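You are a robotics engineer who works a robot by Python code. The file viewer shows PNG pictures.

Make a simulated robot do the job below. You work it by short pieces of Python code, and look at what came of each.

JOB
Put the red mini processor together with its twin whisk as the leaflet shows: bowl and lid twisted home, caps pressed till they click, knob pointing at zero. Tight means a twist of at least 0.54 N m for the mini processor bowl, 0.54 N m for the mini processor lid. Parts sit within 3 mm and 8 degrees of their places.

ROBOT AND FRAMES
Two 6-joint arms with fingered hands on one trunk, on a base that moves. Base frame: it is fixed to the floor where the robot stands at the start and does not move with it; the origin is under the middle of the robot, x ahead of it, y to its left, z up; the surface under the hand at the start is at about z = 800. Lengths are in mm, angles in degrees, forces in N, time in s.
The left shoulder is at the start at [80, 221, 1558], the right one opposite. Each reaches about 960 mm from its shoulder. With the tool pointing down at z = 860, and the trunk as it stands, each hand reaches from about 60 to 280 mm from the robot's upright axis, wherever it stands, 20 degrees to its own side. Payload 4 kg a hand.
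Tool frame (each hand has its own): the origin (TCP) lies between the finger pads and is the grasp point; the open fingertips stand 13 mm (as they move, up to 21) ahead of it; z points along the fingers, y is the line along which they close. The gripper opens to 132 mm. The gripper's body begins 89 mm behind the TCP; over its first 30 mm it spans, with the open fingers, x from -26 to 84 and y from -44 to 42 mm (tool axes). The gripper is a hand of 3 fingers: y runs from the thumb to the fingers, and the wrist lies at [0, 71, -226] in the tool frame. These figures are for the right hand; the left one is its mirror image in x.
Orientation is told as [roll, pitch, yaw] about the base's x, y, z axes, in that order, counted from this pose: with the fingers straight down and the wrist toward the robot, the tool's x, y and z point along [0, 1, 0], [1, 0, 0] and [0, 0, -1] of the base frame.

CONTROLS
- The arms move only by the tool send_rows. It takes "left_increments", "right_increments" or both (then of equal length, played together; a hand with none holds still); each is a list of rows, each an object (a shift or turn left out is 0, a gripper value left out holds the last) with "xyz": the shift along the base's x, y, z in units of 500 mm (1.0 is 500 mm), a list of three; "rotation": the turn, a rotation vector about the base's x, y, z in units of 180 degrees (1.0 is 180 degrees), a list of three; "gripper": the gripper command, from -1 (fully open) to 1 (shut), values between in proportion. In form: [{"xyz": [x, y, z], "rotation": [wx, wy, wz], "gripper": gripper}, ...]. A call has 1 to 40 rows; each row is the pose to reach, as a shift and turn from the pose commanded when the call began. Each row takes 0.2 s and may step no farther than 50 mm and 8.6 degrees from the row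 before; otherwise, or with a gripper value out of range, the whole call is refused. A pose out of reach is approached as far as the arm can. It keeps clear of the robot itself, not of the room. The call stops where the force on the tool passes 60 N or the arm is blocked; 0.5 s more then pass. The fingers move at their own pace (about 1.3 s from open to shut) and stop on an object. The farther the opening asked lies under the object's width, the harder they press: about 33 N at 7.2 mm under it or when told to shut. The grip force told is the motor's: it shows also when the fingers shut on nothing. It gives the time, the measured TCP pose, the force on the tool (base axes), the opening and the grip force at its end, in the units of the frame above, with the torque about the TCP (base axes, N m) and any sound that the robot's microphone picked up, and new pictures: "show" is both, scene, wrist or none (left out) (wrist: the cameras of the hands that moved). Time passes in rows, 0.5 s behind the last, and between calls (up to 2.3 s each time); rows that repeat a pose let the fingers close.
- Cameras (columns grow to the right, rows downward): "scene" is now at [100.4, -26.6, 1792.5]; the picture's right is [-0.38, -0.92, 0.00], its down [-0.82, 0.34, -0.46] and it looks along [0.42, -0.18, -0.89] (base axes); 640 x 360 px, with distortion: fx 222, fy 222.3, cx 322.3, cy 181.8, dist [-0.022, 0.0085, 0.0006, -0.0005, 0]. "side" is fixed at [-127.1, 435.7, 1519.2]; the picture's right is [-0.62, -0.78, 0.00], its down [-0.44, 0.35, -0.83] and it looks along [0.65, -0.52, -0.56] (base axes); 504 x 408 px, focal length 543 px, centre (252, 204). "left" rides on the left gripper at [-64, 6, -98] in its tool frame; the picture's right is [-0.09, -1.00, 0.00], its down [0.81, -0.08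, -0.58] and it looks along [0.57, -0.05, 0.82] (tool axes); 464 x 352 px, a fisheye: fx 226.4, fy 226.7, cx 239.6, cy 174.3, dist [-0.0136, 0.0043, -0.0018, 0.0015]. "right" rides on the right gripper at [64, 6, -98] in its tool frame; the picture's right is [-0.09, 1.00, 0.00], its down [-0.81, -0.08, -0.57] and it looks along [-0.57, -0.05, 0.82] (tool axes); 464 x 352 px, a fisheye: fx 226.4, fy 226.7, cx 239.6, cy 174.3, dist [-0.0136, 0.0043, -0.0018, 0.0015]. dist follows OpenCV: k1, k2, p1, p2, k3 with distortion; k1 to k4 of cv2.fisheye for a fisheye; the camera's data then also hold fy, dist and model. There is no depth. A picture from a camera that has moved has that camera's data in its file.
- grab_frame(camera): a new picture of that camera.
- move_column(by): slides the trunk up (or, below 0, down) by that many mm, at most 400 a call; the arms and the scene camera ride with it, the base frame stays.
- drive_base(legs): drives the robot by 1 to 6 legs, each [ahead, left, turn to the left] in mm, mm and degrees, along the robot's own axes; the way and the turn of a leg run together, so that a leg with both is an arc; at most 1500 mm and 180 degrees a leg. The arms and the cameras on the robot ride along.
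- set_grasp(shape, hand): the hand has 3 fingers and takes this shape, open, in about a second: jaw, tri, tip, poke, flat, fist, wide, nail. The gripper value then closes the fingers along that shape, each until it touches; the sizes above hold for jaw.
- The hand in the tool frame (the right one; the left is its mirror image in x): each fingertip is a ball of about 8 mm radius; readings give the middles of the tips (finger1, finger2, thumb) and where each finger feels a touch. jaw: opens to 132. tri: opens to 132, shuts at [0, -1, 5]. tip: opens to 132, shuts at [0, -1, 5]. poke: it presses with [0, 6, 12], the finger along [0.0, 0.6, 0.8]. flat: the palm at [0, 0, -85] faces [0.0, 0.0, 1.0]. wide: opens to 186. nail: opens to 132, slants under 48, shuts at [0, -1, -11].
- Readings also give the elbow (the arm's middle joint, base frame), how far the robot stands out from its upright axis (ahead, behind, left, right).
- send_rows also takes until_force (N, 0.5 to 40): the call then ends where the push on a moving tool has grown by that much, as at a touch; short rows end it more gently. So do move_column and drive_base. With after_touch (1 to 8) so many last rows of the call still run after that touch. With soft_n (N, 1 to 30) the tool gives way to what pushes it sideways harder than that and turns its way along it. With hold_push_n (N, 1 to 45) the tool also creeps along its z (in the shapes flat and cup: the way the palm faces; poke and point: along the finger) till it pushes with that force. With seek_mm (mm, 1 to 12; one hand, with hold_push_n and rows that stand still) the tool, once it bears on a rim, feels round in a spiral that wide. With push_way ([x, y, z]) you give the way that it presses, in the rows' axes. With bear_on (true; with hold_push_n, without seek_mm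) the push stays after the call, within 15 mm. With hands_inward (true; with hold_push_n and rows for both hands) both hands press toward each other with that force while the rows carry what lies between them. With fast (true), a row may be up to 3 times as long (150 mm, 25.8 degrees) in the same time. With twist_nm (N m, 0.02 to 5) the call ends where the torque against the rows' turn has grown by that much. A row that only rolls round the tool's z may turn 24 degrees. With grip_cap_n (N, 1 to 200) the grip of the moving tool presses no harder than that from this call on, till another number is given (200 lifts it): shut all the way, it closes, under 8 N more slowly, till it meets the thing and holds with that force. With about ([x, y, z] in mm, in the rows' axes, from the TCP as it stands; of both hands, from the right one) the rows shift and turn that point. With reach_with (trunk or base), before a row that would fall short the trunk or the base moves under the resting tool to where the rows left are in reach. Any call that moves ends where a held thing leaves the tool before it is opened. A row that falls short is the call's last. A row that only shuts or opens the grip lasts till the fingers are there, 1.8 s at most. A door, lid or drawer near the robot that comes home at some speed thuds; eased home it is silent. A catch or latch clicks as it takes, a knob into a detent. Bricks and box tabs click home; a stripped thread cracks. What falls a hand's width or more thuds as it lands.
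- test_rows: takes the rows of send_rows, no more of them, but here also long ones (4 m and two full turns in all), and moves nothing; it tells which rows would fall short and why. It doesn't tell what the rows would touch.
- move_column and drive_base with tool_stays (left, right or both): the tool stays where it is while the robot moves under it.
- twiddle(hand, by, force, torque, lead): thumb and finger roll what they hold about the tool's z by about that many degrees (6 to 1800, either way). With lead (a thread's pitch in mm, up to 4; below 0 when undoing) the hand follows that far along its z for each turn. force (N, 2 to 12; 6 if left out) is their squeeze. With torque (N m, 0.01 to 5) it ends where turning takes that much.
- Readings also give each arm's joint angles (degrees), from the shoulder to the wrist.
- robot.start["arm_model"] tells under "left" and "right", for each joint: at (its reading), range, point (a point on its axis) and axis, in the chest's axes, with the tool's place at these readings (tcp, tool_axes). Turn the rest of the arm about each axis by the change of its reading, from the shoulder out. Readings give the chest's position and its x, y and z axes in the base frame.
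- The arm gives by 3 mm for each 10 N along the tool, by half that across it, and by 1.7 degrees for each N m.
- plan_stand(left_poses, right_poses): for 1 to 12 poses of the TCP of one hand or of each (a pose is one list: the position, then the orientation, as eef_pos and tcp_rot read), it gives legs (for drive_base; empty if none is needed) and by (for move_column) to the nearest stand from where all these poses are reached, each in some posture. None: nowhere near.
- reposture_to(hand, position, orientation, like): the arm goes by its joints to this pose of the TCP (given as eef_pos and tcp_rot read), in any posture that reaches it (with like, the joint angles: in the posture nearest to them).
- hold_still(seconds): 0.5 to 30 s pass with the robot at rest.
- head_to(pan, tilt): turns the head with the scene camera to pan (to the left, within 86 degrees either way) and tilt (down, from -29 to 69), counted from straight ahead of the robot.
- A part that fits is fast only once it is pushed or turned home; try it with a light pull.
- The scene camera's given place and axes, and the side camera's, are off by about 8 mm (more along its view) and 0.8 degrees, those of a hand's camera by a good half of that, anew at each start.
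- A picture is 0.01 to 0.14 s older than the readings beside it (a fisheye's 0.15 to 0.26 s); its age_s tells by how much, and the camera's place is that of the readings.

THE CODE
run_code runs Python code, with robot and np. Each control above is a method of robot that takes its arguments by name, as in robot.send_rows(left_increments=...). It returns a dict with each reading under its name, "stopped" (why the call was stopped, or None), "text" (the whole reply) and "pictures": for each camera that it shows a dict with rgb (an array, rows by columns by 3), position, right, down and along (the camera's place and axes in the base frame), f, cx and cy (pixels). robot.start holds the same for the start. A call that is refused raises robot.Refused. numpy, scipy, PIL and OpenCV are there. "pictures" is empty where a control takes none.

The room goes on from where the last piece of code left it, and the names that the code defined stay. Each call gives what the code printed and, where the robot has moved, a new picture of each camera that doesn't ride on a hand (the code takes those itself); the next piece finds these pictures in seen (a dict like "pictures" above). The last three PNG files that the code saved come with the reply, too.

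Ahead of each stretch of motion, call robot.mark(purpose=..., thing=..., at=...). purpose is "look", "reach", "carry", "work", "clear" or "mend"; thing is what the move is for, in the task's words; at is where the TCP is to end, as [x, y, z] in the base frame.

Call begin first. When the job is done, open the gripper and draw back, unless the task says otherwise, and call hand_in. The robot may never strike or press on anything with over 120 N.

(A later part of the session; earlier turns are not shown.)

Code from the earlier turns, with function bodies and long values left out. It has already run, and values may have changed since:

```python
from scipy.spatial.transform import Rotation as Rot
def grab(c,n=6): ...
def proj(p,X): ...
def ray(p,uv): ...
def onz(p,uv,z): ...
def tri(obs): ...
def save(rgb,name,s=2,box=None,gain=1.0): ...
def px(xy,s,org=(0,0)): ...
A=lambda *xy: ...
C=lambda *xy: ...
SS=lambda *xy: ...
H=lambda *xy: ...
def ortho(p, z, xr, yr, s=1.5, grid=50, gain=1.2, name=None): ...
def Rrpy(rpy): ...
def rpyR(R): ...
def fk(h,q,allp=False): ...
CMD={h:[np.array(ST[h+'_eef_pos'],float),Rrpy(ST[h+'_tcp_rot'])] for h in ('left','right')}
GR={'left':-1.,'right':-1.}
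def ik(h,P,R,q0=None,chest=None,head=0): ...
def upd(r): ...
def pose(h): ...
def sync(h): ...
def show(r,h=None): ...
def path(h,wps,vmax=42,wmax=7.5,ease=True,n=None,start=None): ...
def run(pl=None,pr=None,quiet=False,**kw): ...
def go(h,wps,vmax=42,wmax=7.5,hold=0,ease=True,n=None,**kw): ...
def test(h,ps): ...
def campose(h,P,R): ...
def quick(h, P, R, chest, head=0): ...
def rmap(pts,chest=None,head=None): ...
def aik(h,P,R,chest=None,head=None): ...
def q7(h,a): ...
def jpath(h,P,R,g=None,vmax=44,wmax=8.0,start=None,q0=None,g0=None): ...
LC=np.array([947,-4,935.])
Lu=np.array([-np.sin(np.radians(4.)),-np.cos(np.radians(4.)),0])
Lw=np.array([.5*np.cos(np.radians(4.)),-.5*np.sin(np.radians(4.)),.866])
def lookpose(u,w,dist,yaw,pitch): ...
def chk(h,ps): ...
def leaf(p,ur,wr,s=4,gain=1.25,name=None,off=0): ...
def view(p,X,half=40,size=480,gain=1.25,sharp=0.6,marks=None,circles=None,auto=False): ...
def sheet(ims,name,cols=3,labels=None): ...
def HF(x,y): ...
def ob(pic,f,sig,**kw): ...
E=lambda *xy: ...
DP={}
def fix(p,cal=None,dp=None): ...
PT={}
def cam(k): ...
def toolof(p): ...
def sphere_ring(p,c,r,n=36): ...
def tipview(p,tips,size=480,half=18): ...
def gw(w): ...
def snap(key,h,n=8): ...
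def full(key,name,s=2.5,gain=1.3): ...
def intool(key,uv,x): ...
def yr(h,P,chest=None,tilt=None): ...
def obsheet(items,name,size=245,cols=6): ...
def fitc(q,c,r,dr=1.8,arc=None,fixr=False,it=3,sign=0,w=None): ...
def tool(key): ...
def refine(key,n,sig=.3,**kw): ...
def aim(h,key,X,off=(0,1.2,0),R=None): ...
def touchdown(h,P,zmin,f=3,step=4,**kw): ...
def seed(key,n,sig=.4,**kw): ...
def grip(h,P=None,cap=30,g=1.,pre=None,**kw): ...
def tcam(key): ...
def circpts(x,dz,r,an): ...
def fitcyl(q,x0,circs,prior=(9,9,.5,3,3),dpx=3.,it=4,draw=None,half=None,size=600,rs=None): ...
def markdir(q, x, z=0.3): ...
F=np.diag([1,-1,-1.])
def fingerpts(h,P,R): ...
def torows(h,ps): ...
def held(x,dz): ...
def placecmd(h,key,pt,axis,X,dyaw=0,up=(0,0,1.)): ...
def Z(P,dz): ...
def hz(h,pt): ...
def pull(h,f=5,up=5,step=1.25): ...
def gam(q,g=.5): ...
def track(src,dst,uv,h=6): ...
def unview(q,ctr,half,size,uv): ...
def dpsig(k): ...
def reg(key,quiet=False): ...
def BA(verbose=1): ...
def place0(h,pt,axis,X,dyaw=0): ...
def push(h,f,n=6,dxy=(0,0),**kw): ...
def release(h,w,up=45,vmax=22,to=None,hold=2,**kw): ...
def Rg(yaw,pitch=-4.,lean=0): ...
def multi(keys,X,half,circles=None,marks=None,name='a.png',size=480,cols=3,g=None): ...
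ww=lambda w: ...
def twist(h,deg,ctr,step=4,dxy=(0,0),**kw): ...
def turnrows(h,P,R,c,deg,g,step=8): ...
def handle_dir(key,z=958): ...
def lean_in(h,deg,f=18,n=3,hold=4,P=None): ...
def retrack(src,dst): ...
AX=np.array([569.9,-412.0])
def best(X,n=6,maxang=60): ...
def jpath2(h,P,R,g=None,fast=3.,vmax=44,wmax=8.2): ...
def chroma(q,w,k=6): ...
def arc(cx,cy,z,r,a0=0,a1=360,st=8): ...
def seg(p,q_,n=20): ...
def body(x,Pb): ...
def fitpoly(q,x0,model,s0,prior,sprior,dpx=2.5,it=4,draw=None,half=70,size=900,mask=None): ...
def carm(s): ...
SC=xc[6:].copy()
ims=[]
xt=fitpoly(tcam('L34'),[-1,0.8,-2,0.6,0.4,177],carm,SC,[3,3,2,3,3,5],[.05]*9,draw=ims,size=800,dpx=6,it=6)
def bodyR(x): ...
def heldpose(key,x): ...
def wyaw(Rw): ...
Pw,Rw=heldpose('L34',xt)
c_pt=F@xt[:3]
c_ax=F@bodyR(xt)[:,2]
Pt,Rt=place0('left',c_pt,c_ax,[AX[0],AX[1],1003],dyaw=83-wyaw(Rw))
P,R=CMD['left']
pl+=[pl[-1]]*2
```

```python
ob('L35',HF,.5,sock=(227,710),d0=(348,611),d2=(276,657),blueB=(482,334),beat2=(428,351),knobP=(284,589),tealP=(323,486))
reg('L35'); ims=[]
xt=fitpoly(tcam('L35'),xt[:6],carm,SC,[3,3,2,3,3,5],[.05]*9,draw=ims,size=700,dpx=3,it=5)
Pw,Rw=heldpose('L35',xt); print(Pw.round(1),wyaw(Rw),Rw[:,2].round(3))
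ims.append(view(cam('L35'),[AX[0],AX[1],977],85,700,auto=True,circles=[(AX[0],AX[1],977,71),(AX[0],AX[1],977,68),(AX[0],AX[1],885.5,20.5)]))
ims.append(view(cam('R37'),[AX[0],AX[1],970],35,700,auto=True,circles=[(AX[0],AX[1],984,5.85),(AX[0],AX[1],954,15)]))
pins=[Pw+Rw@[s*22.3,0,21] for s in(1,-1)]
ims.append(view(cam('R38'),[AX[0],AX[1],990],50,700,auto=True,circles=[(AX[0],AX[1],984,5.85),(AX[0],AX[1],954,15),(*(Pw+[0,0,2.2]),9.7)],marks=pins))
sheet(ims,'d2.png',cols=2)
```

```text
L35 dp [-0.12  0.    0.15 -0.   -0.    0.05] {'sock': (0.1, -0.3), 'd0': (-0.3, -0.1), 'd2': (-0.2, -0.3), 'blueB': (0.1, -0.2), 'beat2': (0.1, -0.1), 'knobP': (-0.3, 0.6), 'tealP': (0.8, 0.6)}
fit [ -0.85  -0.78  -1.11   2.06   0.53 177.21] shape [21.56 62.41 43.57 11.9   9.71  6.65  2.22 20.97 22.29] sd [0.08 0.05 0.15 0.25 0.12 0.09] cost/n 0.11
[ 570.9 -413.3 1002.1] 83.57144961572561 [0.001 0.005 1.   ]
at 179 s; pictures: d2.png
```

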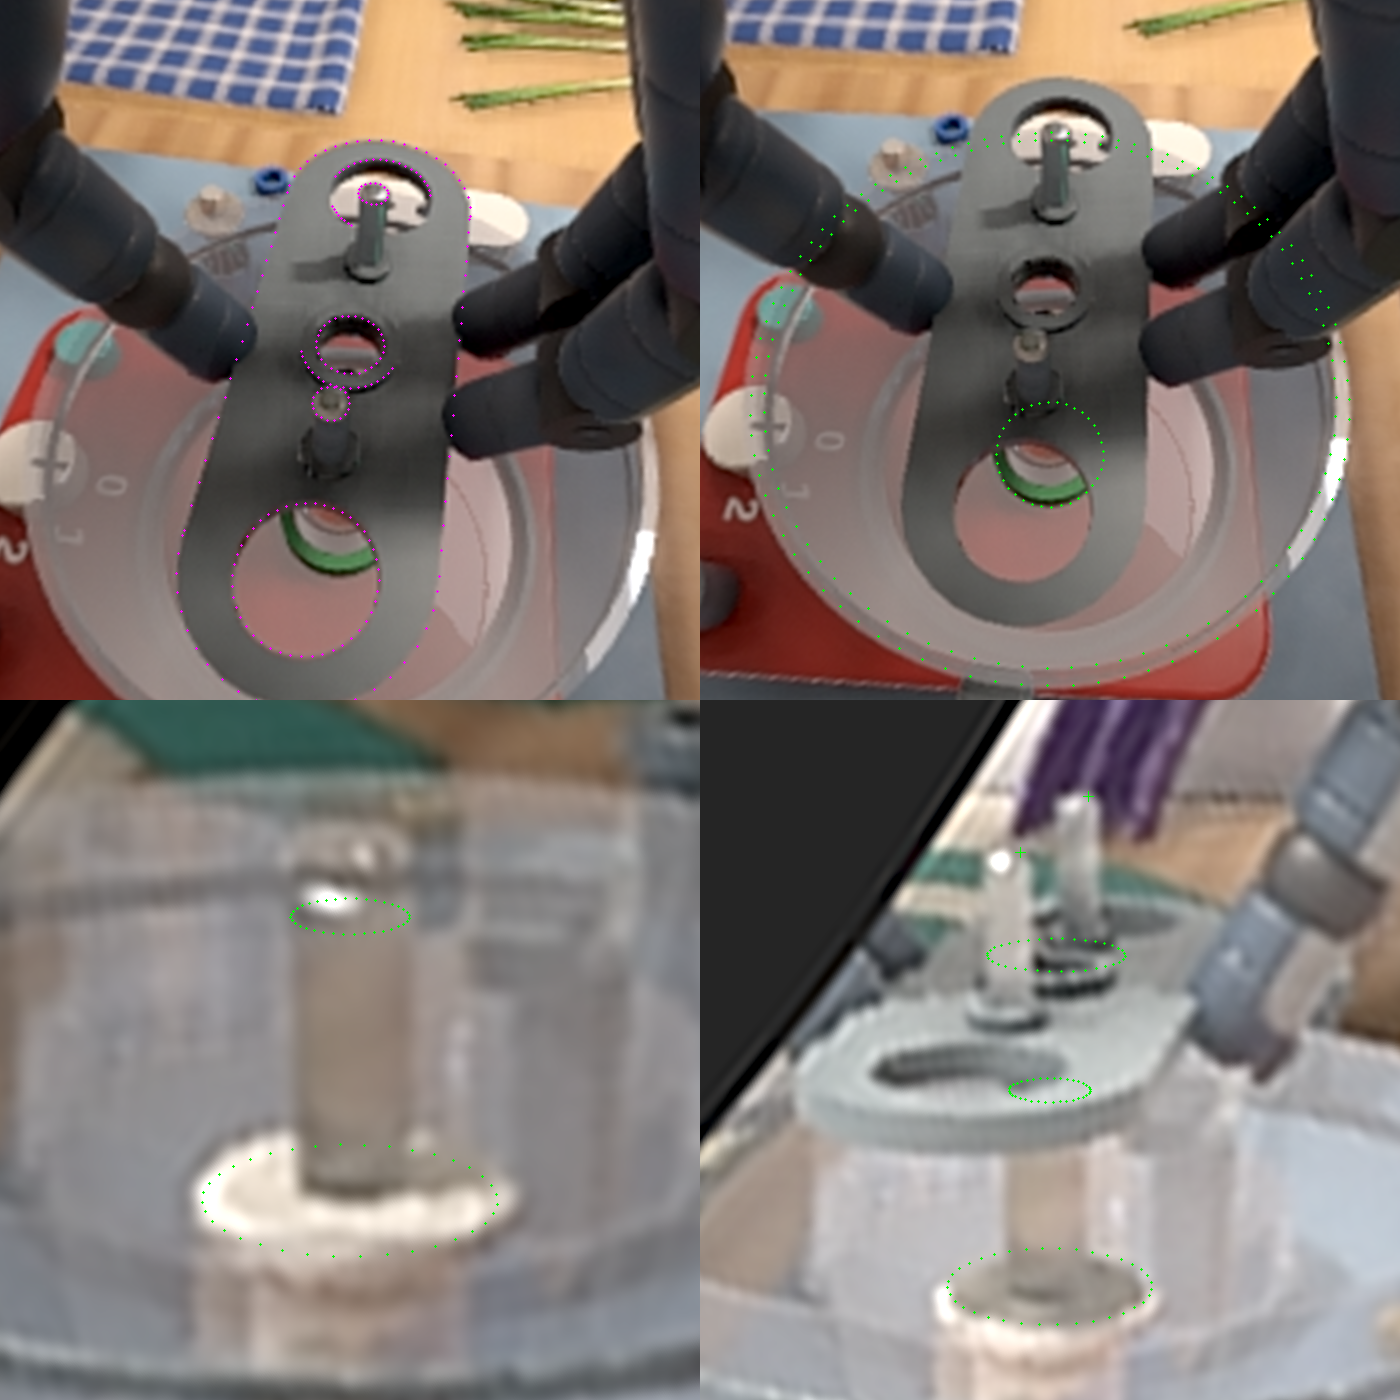

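```python
c_pt=F@xt[:3]
P,R=CMD['left']; Pt=P+[-0.6,1.4,0]
robot.mark(purpose='carry',thing='carrier plate',at=Z(Pt,-44).tolist())
ps=[[Z(Pt,-d),R,GR['left']] for d in [4,8,11,14,17,21,26,31,36,40,43,46,49]]
r=run(ps,None,until_force=3); print(hz('left',c_pt))
snap('L36','left'); ims=[]
xt2=fitpoly(tcam('L36'),xt[:6],carm,SC,[3,3,3,5,5,5],[.05]*9,draw=ims,size=900,dpx=4,it=5); ims[0].save('d3.png')
```

```text
t=181.9 stop=stopped in row 13 (left hand): the force on the tool changed by as much as was asked; the commanded pose now lies on the row's line, as far along as the tool got
 left pos [569.6, -412.8, 961.6] rot [0.7, -2.1, 176.4] F [-0.2, -0.3, 0.8] T [0.0, -0.04, -0.02] w 40.6 g 15.9 q [-44.8, 26.0, 0.0, 91.1, -25.5, -88.1, -140.1]
  left_touch: [[-11.8, 22.8, 4.2], [11.7, 23.1, 4.8], [-0.9, -21.4, 4.0]]
  left joints allow a turn about the tool's z of: [30.0, -50.0]
  stopped in row 13 (left hand): the force on the tool changed by as much as was asked; the commanded pose now lies on the row's line, as far along as the tool got
[ 568.8 -411.9  960.5]
L36 tcp [ 569.3 -412.7  962. ] read-cam [ 0.6 -0.3 -0.9] tcp-cmd [-0.3  0.1  0.4]
fit [ -0.79  -0.2   -0.98   0.83   1.17 177.18] shape [21.57 62.41 43.55 11.92  9.71  6.65  2.2  20.99 22.29] sd [0.08 0.05 0.16 0.25 0.13 0.1 ] cost/n 0.11
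at 182 s; pictures: scene, side, d3.png
```

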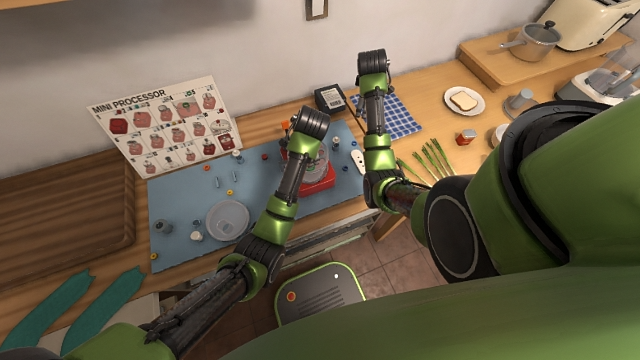

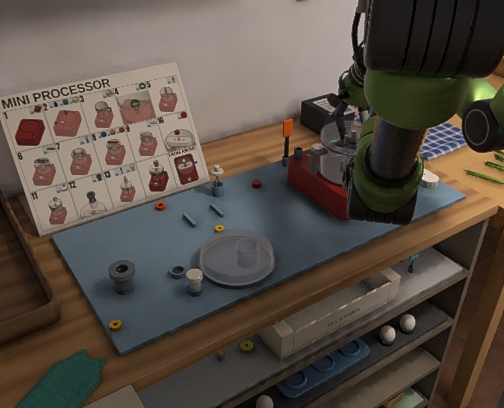

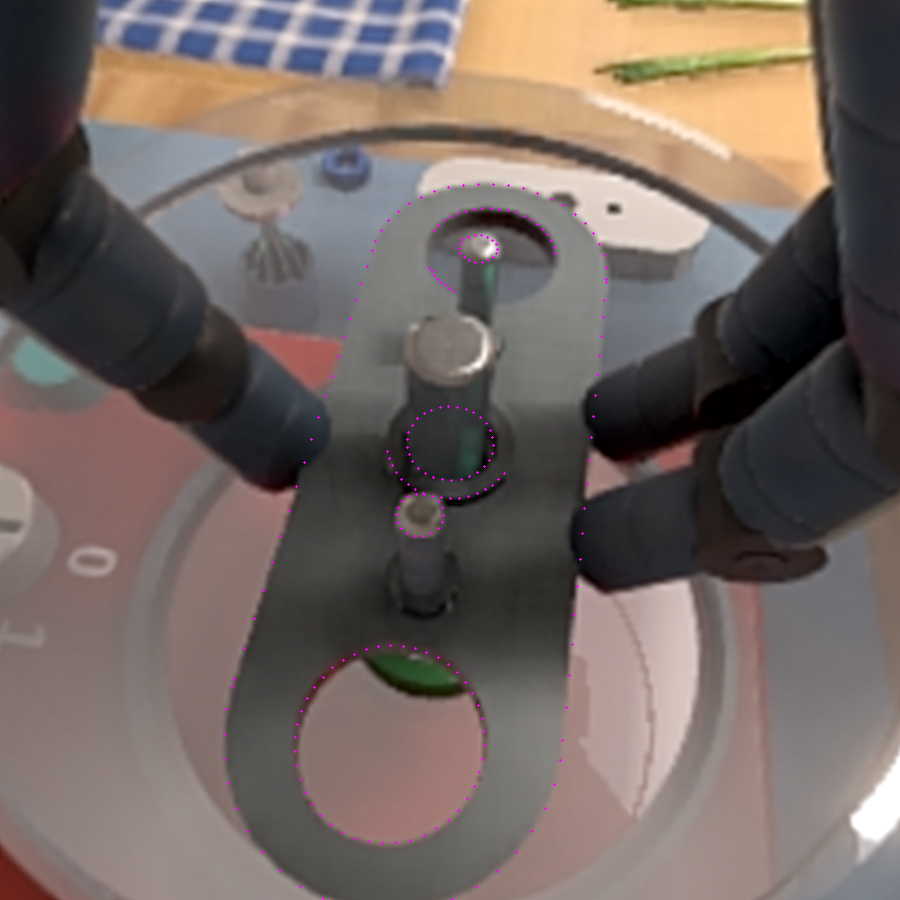

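```python
snap('R39','right',12); DP['R39']=DP['R34']
robot.mark(purpose='work',thing='carrier plate',at=Z(CMD['left'][0],-2).tolist())
r=push('left',8,n=5); print(hz('left',c_pt))
snap('L37','left'); snap('R40','right',12); DP['R40']=DP['R34']; ims=[]
xt2=fitpoly(tcam('L37'),xt2[:6],carm,SC,[3,3,3,5,5,5],[.05]*9,draw=ims,size=700,dpx=4,it=5)
ims+=[view(cam(k),[AX[0],AX[1],960],50,700,auto=True,circles=[(AX[0],AX[1],986,5.85),(AX[0],AX[1],954,15)]) for k in ['R39','R40']]
sheet(ims,'d4.png')
```

```text
R39 tcp [ 651.  -681.4  978.6] read-cam [-1.2  0.   1.1] tcp-cmd [ 1.  -1.4 -1.4]
t=183.2 stop=None
 left pos [570.2, -412.6, 960.8] rot [0.9, -1.9, 176.2] F [-0.9, 0.5, 8.2] T [-0.01, 0.02, 0.0] w 40.6 g 16.1 q [-44.8, 25.9, 0.0, 91.0, -25.4, -87.7, -140.0]
  left_mean force: [-0.6, 0.11, 5.93]
  left_touch: [[-10.8, 22.4, 3.7], [11.8, 22.5, 3.7], [0.0, -22.0, 3.5]]
  right_mean force: [0.05, 0.26, -0.06]
  left joints allow a turn about the tool's z of: [30.0, -50.0]
[ 569.4 -411.7  959.7]
L37 tcp [ 569.8 -412.4  960.3] read-cam [ 0.7 -0.3  0.9] tcp-cmd [-0.4  0.2 -0.5]
R40 tcp [ 650.4 -681.1  978.9] read-cam [-1.2  0.   1.1] tcp-cmd [ 0.4 -1.1 -1.1]
fit [ -0.79  -0.24  -0.13   0.9    1.35 177.22] shape [21.57 62.41 43.57 11.91  9.71  6.64  2.21 20.98 22.29] sd [0.08 0.05 0.16 0.28 0.14 0.1 ] cost/n 0.12
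at 183 s; pictures: scene, side
```

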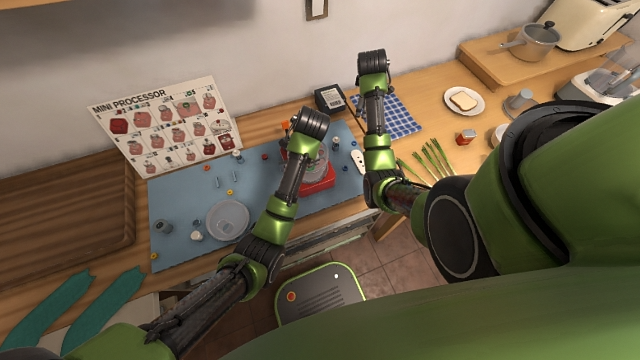

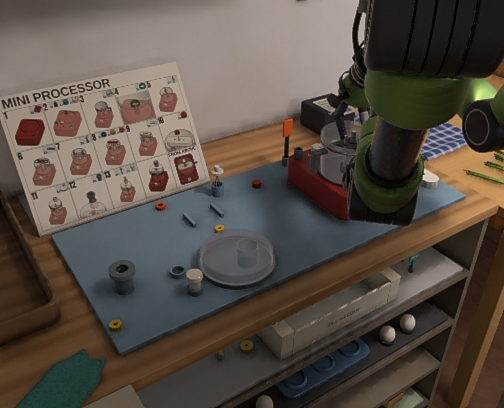

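View /workdir/runs/start0/d4.png

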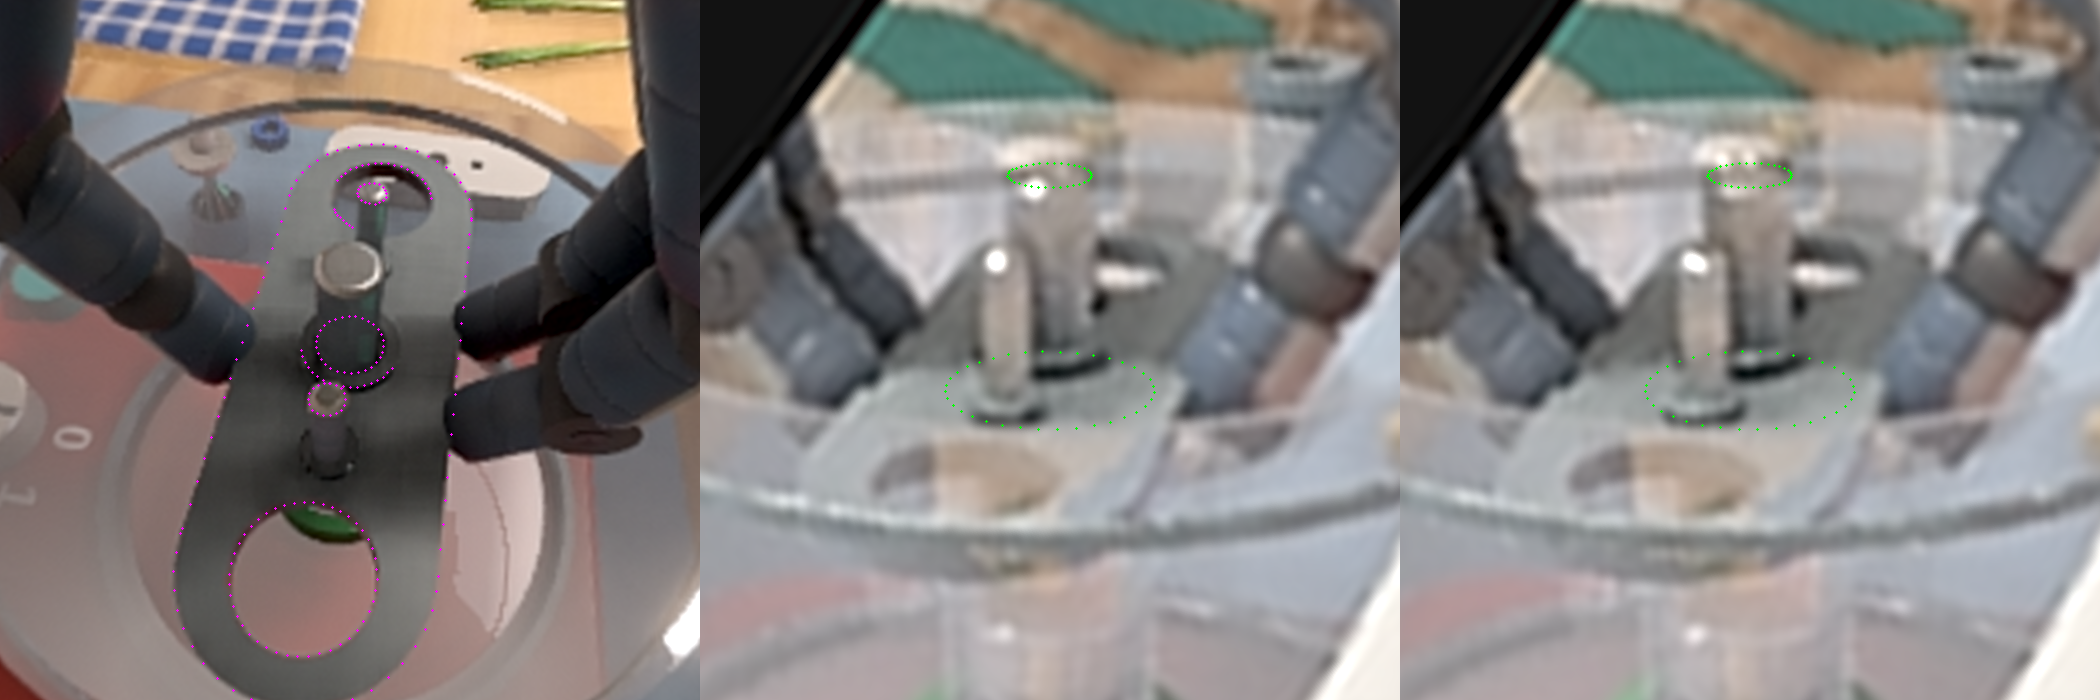

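```python
P,R=CMD['left']; P=np.array([569.9,-412.5,P[2]]); g=gw(54)
pl=[[P+[0,0,2.5],R,1.0],[P+[0,0,3],R,g],[P+[0,0,4],R,g]]; GR['left']=g
B1=PT['beat1'].copy(); B2=PT['beat2'].copy()
Ph=np.array([B1[0],B1[1],918.+3]); Rh=Rg(182,-3)
pl+=path('left',[(Z(P,60),R,g),(np.array([600,-375,1040.]),None,gw(46)),(np.array([740,-210,1000.]),Rh,gw(30)),(Z(Ph,30),Rh,None),(Ph,Rh,None)],vmax=32,start=(pl[-1][0],R))
pl+=[pl[-1]]*2
Pr=np.array([B2[0],B2[1],918.]); Rr=Rg(150,-3)
pr=[[*CMD['right'],GR['right']]]*7+path('right',[(Z(Pr,30)+[0,-15,0],Rr,gw(30)),(Pr,Rr,None)],vmax=18); pr+=[pr[-1]]*2
print(len(pl),len(pr)); assert chk('left',pl) and chk('right',pr)
robot.mark(purpose='reach',thing='the two beaters',at=[B1[0],B1[1],888])
r=run(pl,pr); sync('left')
snap('L38','left'); full('L38','a.png'); snap('R41','right'); full('R41','b.png')
```

```text
20 19
left reach margin 106 bend max 97 roll 141..161
right reach margin 178 bend max 86 roll -164..-160
t=188.0 stop=None
 left pos [764.7, -179.3, 916.3] rot [-0.2, -3.1, -178.0] F [-0.2, -0.1, 0.6] T [0.0, -0.01, -0.01] w 30.0 g 0.0 q [-13.3, 31.4, 0.0, 74.9, -12.3, -71.3, -160.2]
 right pos [642.9, -567.6, 918.1] rot [-0.5, -3.1, 150.1] F [0.6, 0.8, 0.3] T [-0.01, 0.01, 0.02] w 30.2 g 0.0 q [6.6, 15.8, 0.0, 99.1, -11.1, -79.5, -162.1]
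  left_mean force: [0.69, -0.35, -0.26]
  right_mean force: [0.05, -0.05, 0.17]
  left joints allow a turn about the tool's z of: [10.0, -100.0]
  right joints allow a turn about the tool's z of: [80.0, -10.0]
L38 tcp [ 764.7 -179.4  916.4] read-cam [ 0.   0.2 -0.3] tcp-cmd [-0.  -0.1  0.1]
R41 tcp [ 643.3 -567.   918.1] read-cam [-0.7 -1.2  0. ] tcp-cmd [ 0.1 -1.3  0.1]
at 188 s; pictures: scene, side, a.png, b.png
```

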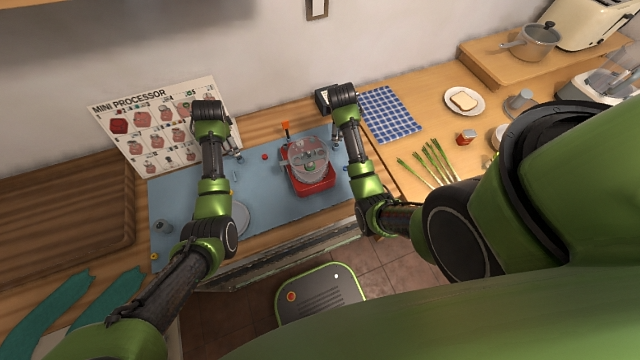

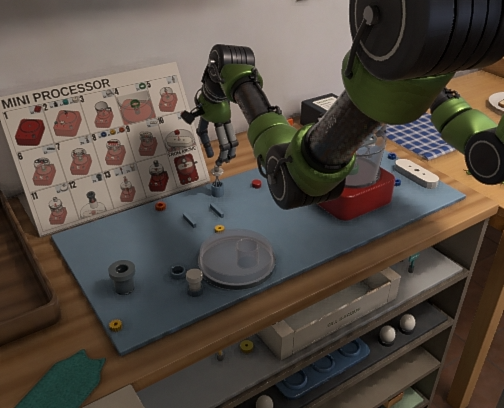

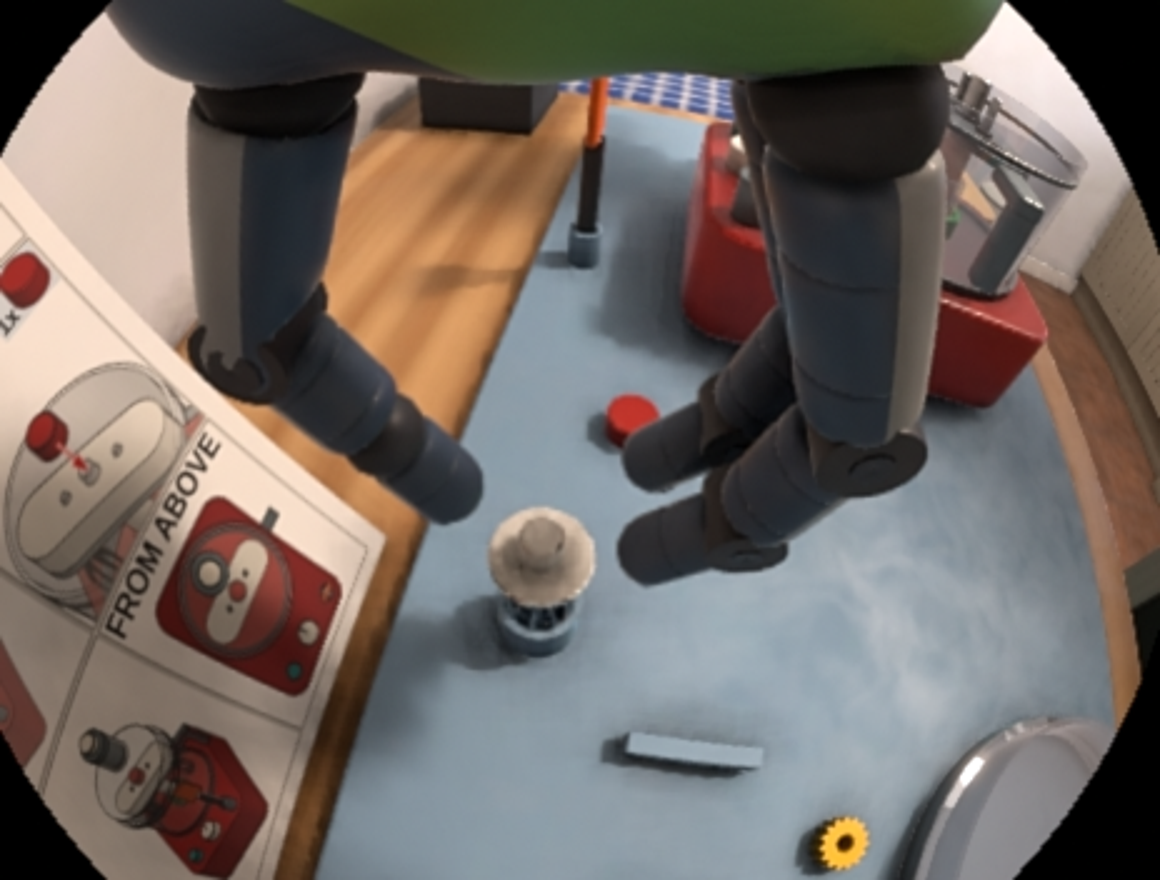

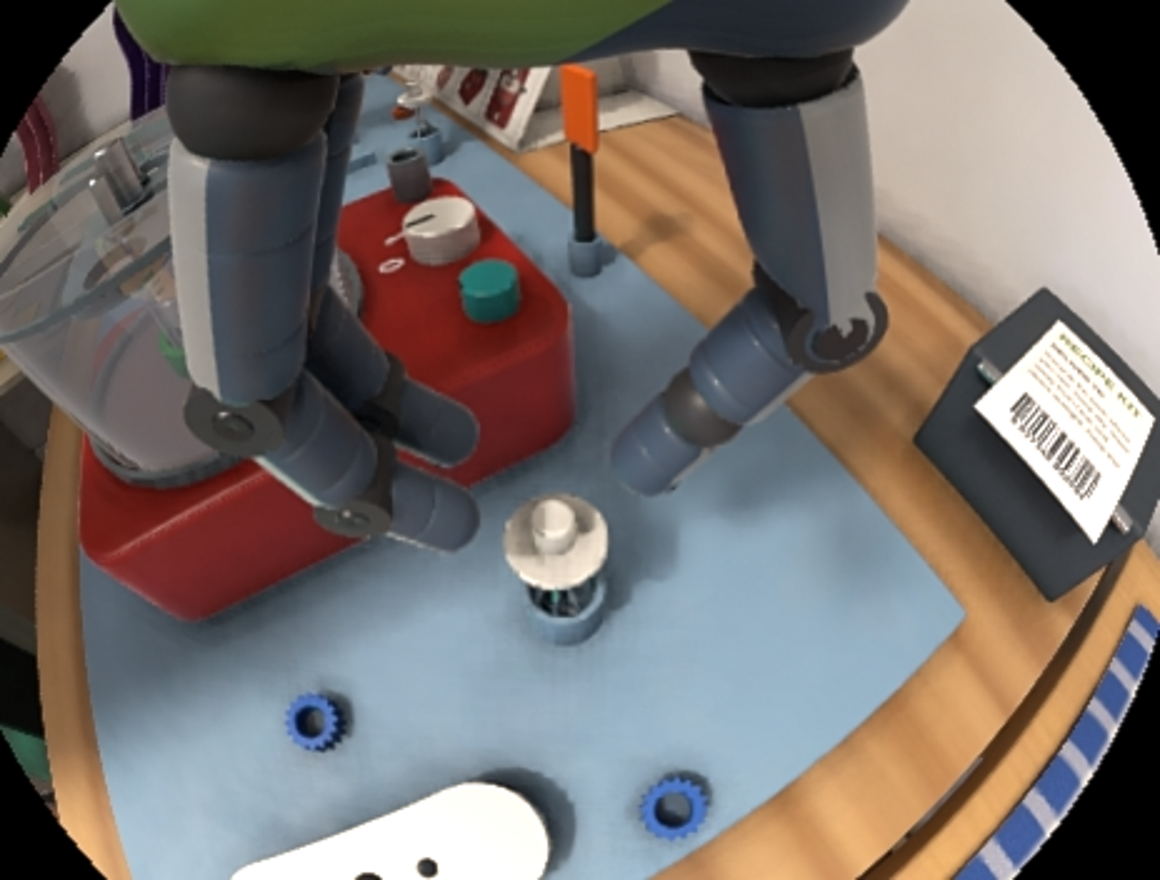

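```python
ob('L38',HF,.5,y2=(845,843),red=(633,413),beat1=(542,538))
ob('R41',HF,.5,blueA=(313,721),blueB=(674,809),covF=(427,867),matBR=(965,613),d0=(391,266),sock=(405,158),tealP=(490,277),knobP=(438,216),beat2=(553,517))
reg('L38'); reg('R41'); BA(); print(PT['beat1'],PT['beat2'],DP['L38'].round(2),DP['R41'].round(2))
ims=[]
cb=[(13,6.0,(-180,180)),(0,15,(-60,60)),(0,15,(60,130)),(0,15,(-130,-60))]
xb1=fitcyl(cam('L38'),PT['beat1']-[0,0,13],cb,prior=(9,9,1.5,2,2),draw=ims,half=35)
xb2=fitcyl(cam('R41'),PT['beat2']-[0,0,13],cb,prior=(9,9,1.5,2,2),draw=ims,half=35)
def cs(x): return [(*(x[:3]+[0,0,13]),6),(*x[:3],15),(x[0],x[1],834,13),(x[0],x[1],812,13)]
ims.append(view(cam('L32'),xb1[:3]-[0,0,22],50,600,auto=True,circles=cs(xb1)))
ims.append(view(cam('L33'),xb1[:3]-[0,0,22],50,600,auto=True,circles=cs(xb1)))
ims.append(view(cam('R26'),xb2[:3]-[0,0,22],50,600,auto=True,circles=cs(xb2)))
ims.append(view(cam('R12'),xb2[:3]-[0,0,22],50,600,auto=True,circles=cs(xb2)))
sheet(ims,'c.png')
```

```text
L38 dp [ 0.05 -0.63  0.68  0.   -0.03 -0.11] {'y2': (0.2, -0.7), 'red': (0.1, -0.2), 'beat1': (-0.3, 0.9)}
R41 dp [-0.17  0.52  0.1   0.07  0.01  0.03] {'blueA': (0.1, 0.2), 'blueB': (-0.2, 0.3), 'covF': (-0.4, -0.2), 'matBR': (0.2, -0.6), 'd0': (-0.4, 0.0), 'sock': (0.3, 1.2), 'tealP': (1.4, 0.3), 'knobP': (-0.4, -1.2), 'beat2': (0.1, 0.1)}
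cost 127.2 n 380
left [-2.07  4.79 -2.93 -0.01  0.28  0.24] [0.46 0.65 0.74 0.08 0.09 0.06]
right [-4.26 -1.36 -8.78 -0.12  0.46 -0.49] [0.37 0.56 0.75 0.06 0.06 0.06]
  res R3 green [-1.6 -0.1]
  res R19 blueA [-0.2 -1.3]
  res R19 red [-0.7 -2.3]
  res L11 tpin [0.  1.3]
  res L23 matBR [ 1.3 -0.4]
  res L26 inner [-2.1 -0.1]
  res R33 sock [-0.6 -1.5]
[ 766.38615572 -180.97327073  887.0337493 ] [ 643.1689066  -565.87523058  887.79358981] [ 0.1  -0.32  0.3  -0.01 -0.01 -0.04] [-0.11  0.47  0.01  0.04  0.01  0.02]
fit [ 766.38 -180.96  874.6     0.28   -0.35] dr [-0.32  0.18 -0.    0.1 ] sd [0.12 0.54 1.08 0.72 0.57] cost/n 0.11
fit [ 642.75 -566.07  875.09    1.35   -0.51] dr [-0.26  0.08  0.01  0.14] sd [0.29 0.54 1.08 0.71 0.59] cost/n 0.07
at 188 s; pictures: c.png
```

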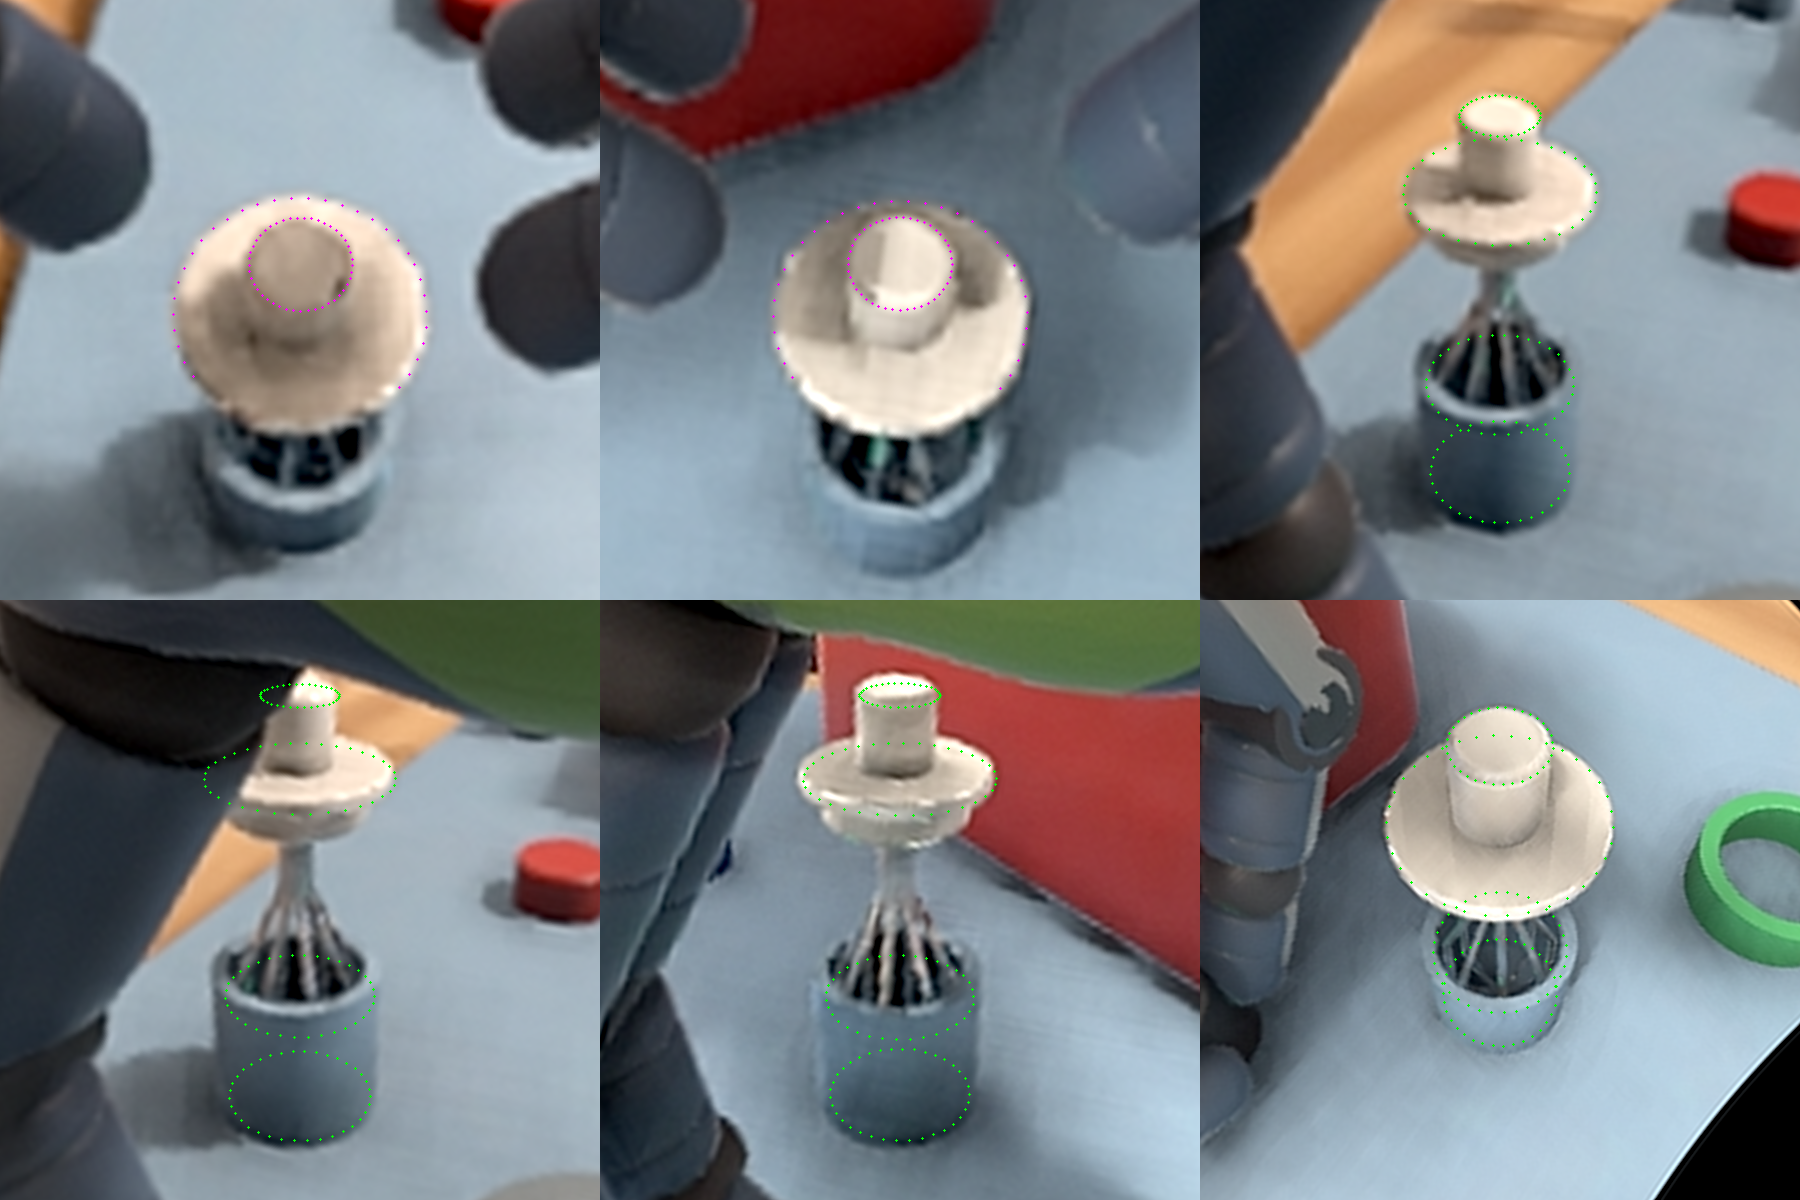

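```python
Pl=aim('left','L38',[766.4,-181.0,884.6],off=(0,2.9,4.4)); Pr=aim('right','R41',[643.0,-566.0,885.0],off=(0,2.9,4.4)); print(Pl,Pr)
pl=path('left',[(Pl,None,gw(20))],vmax=10); pr=path('right',[(Pr,None,gw(20))],vmax=10)
robot.mark(purpose='reach',thing='the two beaters',at=Pl.tolist())
r=run(pl+[pl[-1]]*2,pr+[pr[-1]]*2)
snap('L39','left'); snap('R42','right'); ims=[]
cb=[(13,5.75,(-180,180)),(0,15.1,(-50,50)),(0,15.1,(50,130)),(0,15.1,(-130,-50))]
for k in ['L39','R42']:
    x=fitcyl(tcam(k),[0,-2.4,-13.8,3,0],cb,prior=(9,9,1,1,1),draw=ims,half=30,rs=.1); print(held(x,9.5)[0].round(1))
sheet(ims,'c.png')
```

```text
[ 769.48190807 -180.47333662  888.38401303] [ 645.77505197 -566.83140481  889.09560703]
t=189.8 stop=None
 left pos [769.5, -181.7, 888.2] rot [-0.2, -3.1, -178.0] F [-0.5, 0.0, 1.7] T [0.0, 0.02, 0.02] w 19.7 g 0.1 q [-13.3, 31.8, 0.0, 69.5, -12.7, -66.5, -159.1]
 right pos [645.9, -566.1, 890.2] rot [-0.5, -3.1, 150.1] F [-0.2, 1.4, 4.1] T [0.0, 0.03, 0.0] w 20.7 g 0.0 q [6.5, 15.1, 0.0, 95.1, -11.3, -74.9, -161.1]
  left_mean force: [-0.26, 0.04, 0.97]
  left_touch: [[-8.5, 16.6, 13.5], None, None]
  right_mean force: [-0.19, -0.07, 1.87]
  right_touch: [[8.3, 17.0, 14.3], None, None]
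  left joints allow a turn about the tool's z of: [10.0, -90.0]
  right joints allow a turn about the tool's z of: [80.0, -10.0]
L39 tcp [ 770.  -181.5  889.3] read-cam [-1.  -0.3 -2.3] tcp-cmd [ 0.5 -1.1  1. ]
R42 tcp [ 646.3 -566.4  889.7] read-cam [-0.8  0.6  0.9] tcp-cmd [0.5 0.5 0.6]
fit [  0.23  -3.79 -15.05   3.78   1.24] dr [-0.15  0.01 -0.01 -0.04] sd [0.41 0.1  0.65 0.46 0.45] cost/n 0.17
[0.4 4.4 5.6]
fit [  1.67  -4.5  -14.51   4.79   0.47] dr [ 0.02 -0.01 -0.03 -0.02] sd [0.4  0.09 0.59 0.43 0.44] cost/n 0.11
[1.7 5.3 5. ]
at 190 s; pictures: scene, side, c.png
```

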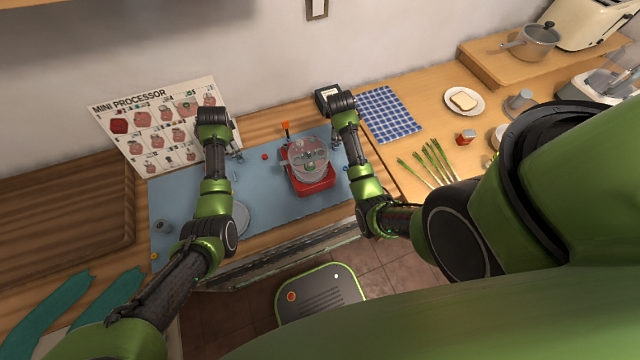

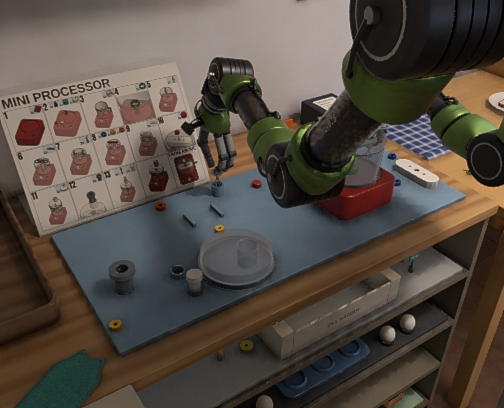

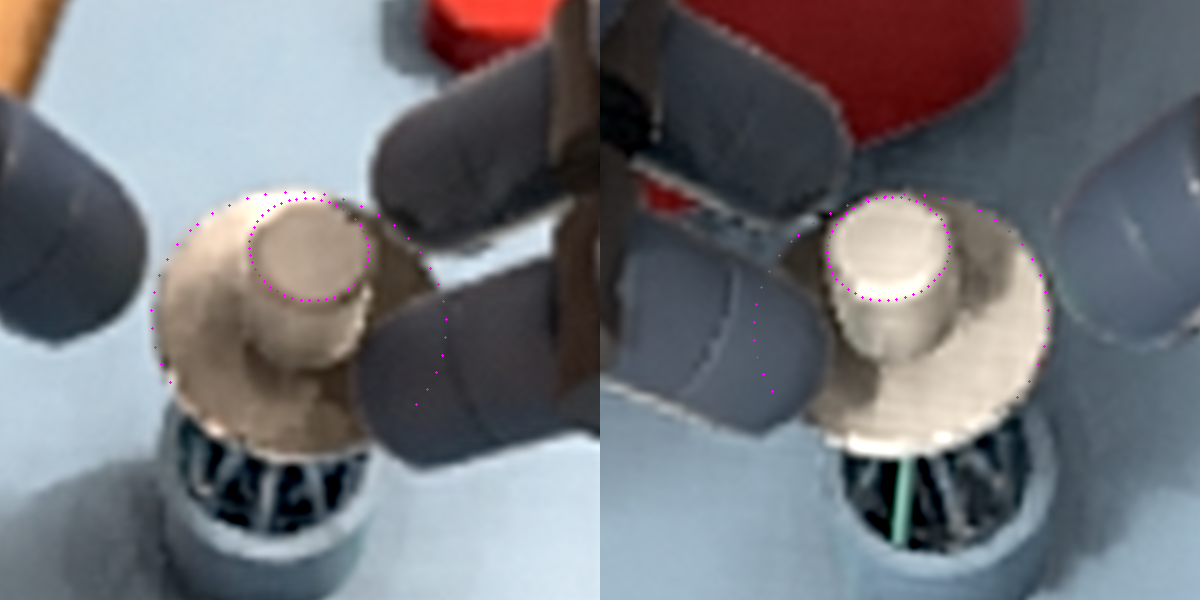

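```python
P,R=CMD['left']; P1=P+R@np.array([0.2,0.4,0])+[0,0,1.3]
P_,R_=CMD['right']; P2=P_+R_@np.array([0.9,0.6,0])+[0,0,1.9]
r=run([[P1,R,GR['left']]]+[[P1,R,1.]]*2,[[P2,R_,GR['right']]]+[[P2,R_,1.]]*2,grip_cap_n=12)
print(r['left_fingertips'],r['right_fingertips'])
snap('L40','left'); snap('R43','right'); ims=[]
for k in ['L40','R43']:
    x=fitcyl(tcam(k),[0,-2.4,-15.5,3,0],cb[:1]+[(0,15.1,(140,220))],prior=(9,9,1,3,3),draw=ims,half=30,rs=.1); print(held(x,9.5)[0].round(1))
sheet(ims,'c.png')
```

```text
t=191.4 stop=None
 left pos [769.8, -179.7, 891.4] rot [-0.1, -3.1, -177.9] F [0.0, -0.4, -0.7] T [-0.02, -0.02, 0.02] w 4.0 g 8.4 q [-13.3, 31.5, 0.0, 70.3, -12.7, -66.8, -159.1]
 right pos [645.9, -568.3, 891.2] rot [-0.6, -3.0, 150.1] F [1.8, -0.1, 0.8] T [-0.03, -0.03, 0.02] w 5.2 g 8.3 q [6.7, 15.0, 0.0, 95.4, -11.2, -75.0, -161.3]
  left_mean force: [0.63, -0.02, -0.04]
  left_touch: [[-4.6, 6.2, 3.1], [6.1, 8.2, 5.9], [0.0, -10.7, 14.0]]
  right_mean force: [0.47, 0.14, 1.74]
  right_touch: [[5.9, 6.9, 2.6], [-5.4, 8.8, 4.6], [-1.5, -8.4, 11.9]]
  left joints allow a turn about the tool's z of: [10.0, -90.0]
  right joints allow a turn about the tool's z of: [80.0, -10.0]
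[[-11.3, 5.5, 4.0], [12.0, 10.4, 4.6], [0.3, -10.0, 2.9]] [[12.5, 4.7, 2.6], [-12.2, 10.0, 4.3], [-0.4, -8.2, 1.2]]
L40 tcp [ 770.1 -180.2  890.9] read-cam [-0.6  0.9  1. ] tcp-cmd [1.  0.5 1.2]
R43 tcp [ 646.5 -568.   890.8] read-cam [-1.2 -0.6  0.8] tcp-cmd [ 1.7 -0.7 -0.2]
fit [ -0.16  -4.24 -15.63   0.44   7.76] dr [-0.06  0.01] sd [0.43 0.39 0.68 1.78 1.66] cost/n 0.21
[1.1 4.3 6.2]
fit [  0.39  -2.66 -15.87   0.97  -5.61] dr [-0.1   0.01] sd [0.53 0.46 0.73 2.   1.54] cost/n 0.21
[-0.5  2.8  6.4]
at 191 s; pictures: scene, side, c.png
```

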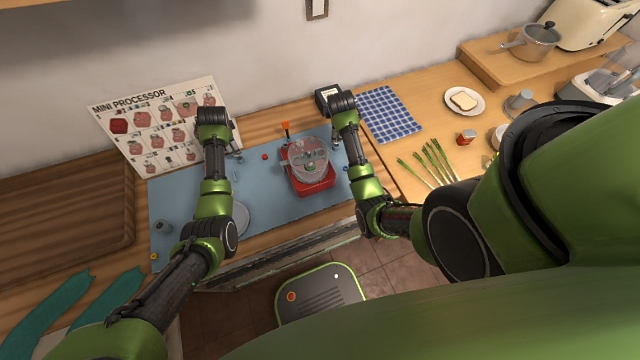

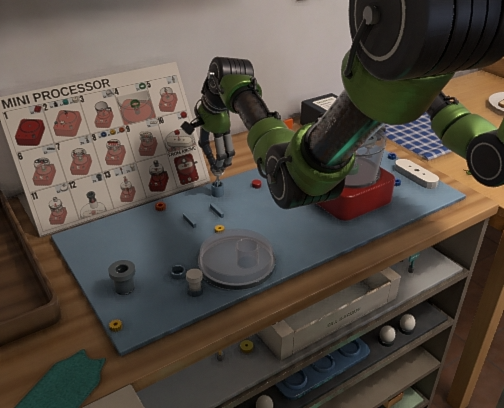

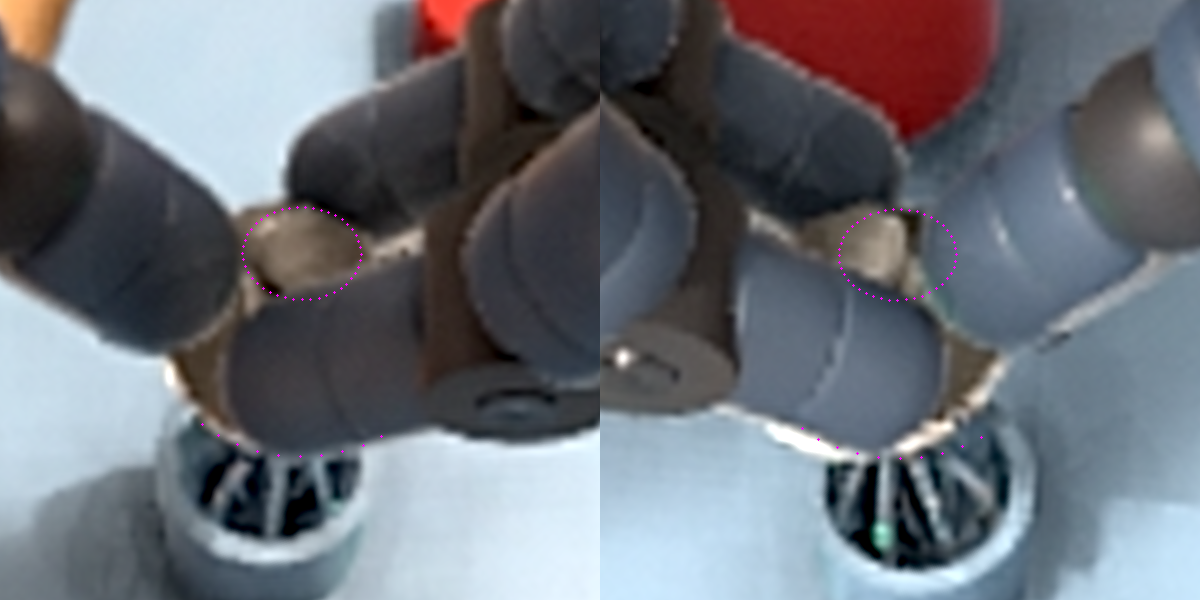

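```python
print('leaflet',LC,Lu,Lw)
robot.mark(purpose='mend',thing='grip on the beaters',at=Z(CMD['right'][0],6).tolist())
P,R=CMD['left']; P_,R_=CMD['right']; g=gw(34)
r=run([[P,R,g],[Z(P,3),R,g],[Z(P,6),R,g]],[[P_,R_,g],[Z(P_,3),R_,g],[Z(P_,6),R_,g]])
r=upd(robot.set_grasp(shape='nail',hand='right')); GR['right']=-1.; print(r['text'][:1500])
snap('R44','right'); full('R44','a.png')
```

```text
leaflet [947.  -4. 935.] [-0.06975647 -0.99756405  0.        ] [ 0.49878203 -0.03487824  0.866     ]
t=193.2 stop=None
 left pos [769.9, -181.4, 896.5] rot [0.0, -3.1, -177.9] F [-0.3, -0.4, 0.5] T [0.0, 0.01, 0.02] w 33.2 g 0.1 q [-13.3, 31.7, 0.0, 70.8, -12.6, -67.6, -159.3]
 right pos [645.4, -567.8, 896.9] rot [-0.6, -3.1, 150.2] F [-0.5, 0.4, -0.1] T [0.04, -0.03, 0.0] w 34.9 g 0.0 q [6.7, 15.2, 0.0, 96.3, -11.2, -76.1, -161.5]
  left joints allow a turn about the tool's z of: [10.0, -90.0]
  right joints allow a turn about the tool's z of: [80.0, -10.0]
time_s: 194.1
left_eef_pos: [770.0, -181.5, 896.6]
left_tcp_rot: [-0.2, -3.3, -178.1]
left_ft_force: [-0.6, 0.0, 0.0]
left_torque: [0.01, 0.0, 0.02]
left_width: 33.2
left_grasp_force: 0.1
left_shape: jaw
left_fingertips: [[-11.5, 24.6, 4.3], [11.3, 24.7, 5.1], [-0.5, -26.1, 3.5]]
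left_joint angles: [-13.3, 31.7, 0.0, 70.8, -12.6, -67.6, -159.3]
left_elbow: [381.1, -78.7, 1091.6]
right_eef_pos: [645.4, -567.8, 896.9]
right_tcp_rot: [-0.6, -3.1, 150.2]
right_ft_force: [-1.1, -0.3, 0.2]
right_torque: [0.04, 0.01, -0.01]
right_width: 131.8
right_grasp_force: 0.2
right_shape: nail
right_fingertips: [[11.7, 71.9, 6.6], [-12.0, 72.7, 6.9], [-0.7, -73.6, 4.6]]
right_joint angles: [6.7, 15.2, 0.0, 96.2, -11.2, -76.1, -161.5]
right_elbow: [263.4, -478.4, 1038.6]
trunk travel left (down, up): [-642.0, 198.0]
robot x, y, heading: [66.9, -226.8, -4.6]
stands out: [767.0, 290.0, 306.0, 384.0]
chest position: [72.4, -226.3, 1390.7]
chest axes: [[0.9973, -0.073, -0.003], [0.073, 0.9973, 0.0005], [0.003, -0.0007, 1.0]]
head pan, tilt: [-22.4, 62.5]
R44 tcp [ 645.4 -567.3  896.6] read-cam [ 0.  -1.   0.6] tcp-cmd [ 0.6  0.  -0.4]
at 194 s; pictures: scene, side, a.png
```

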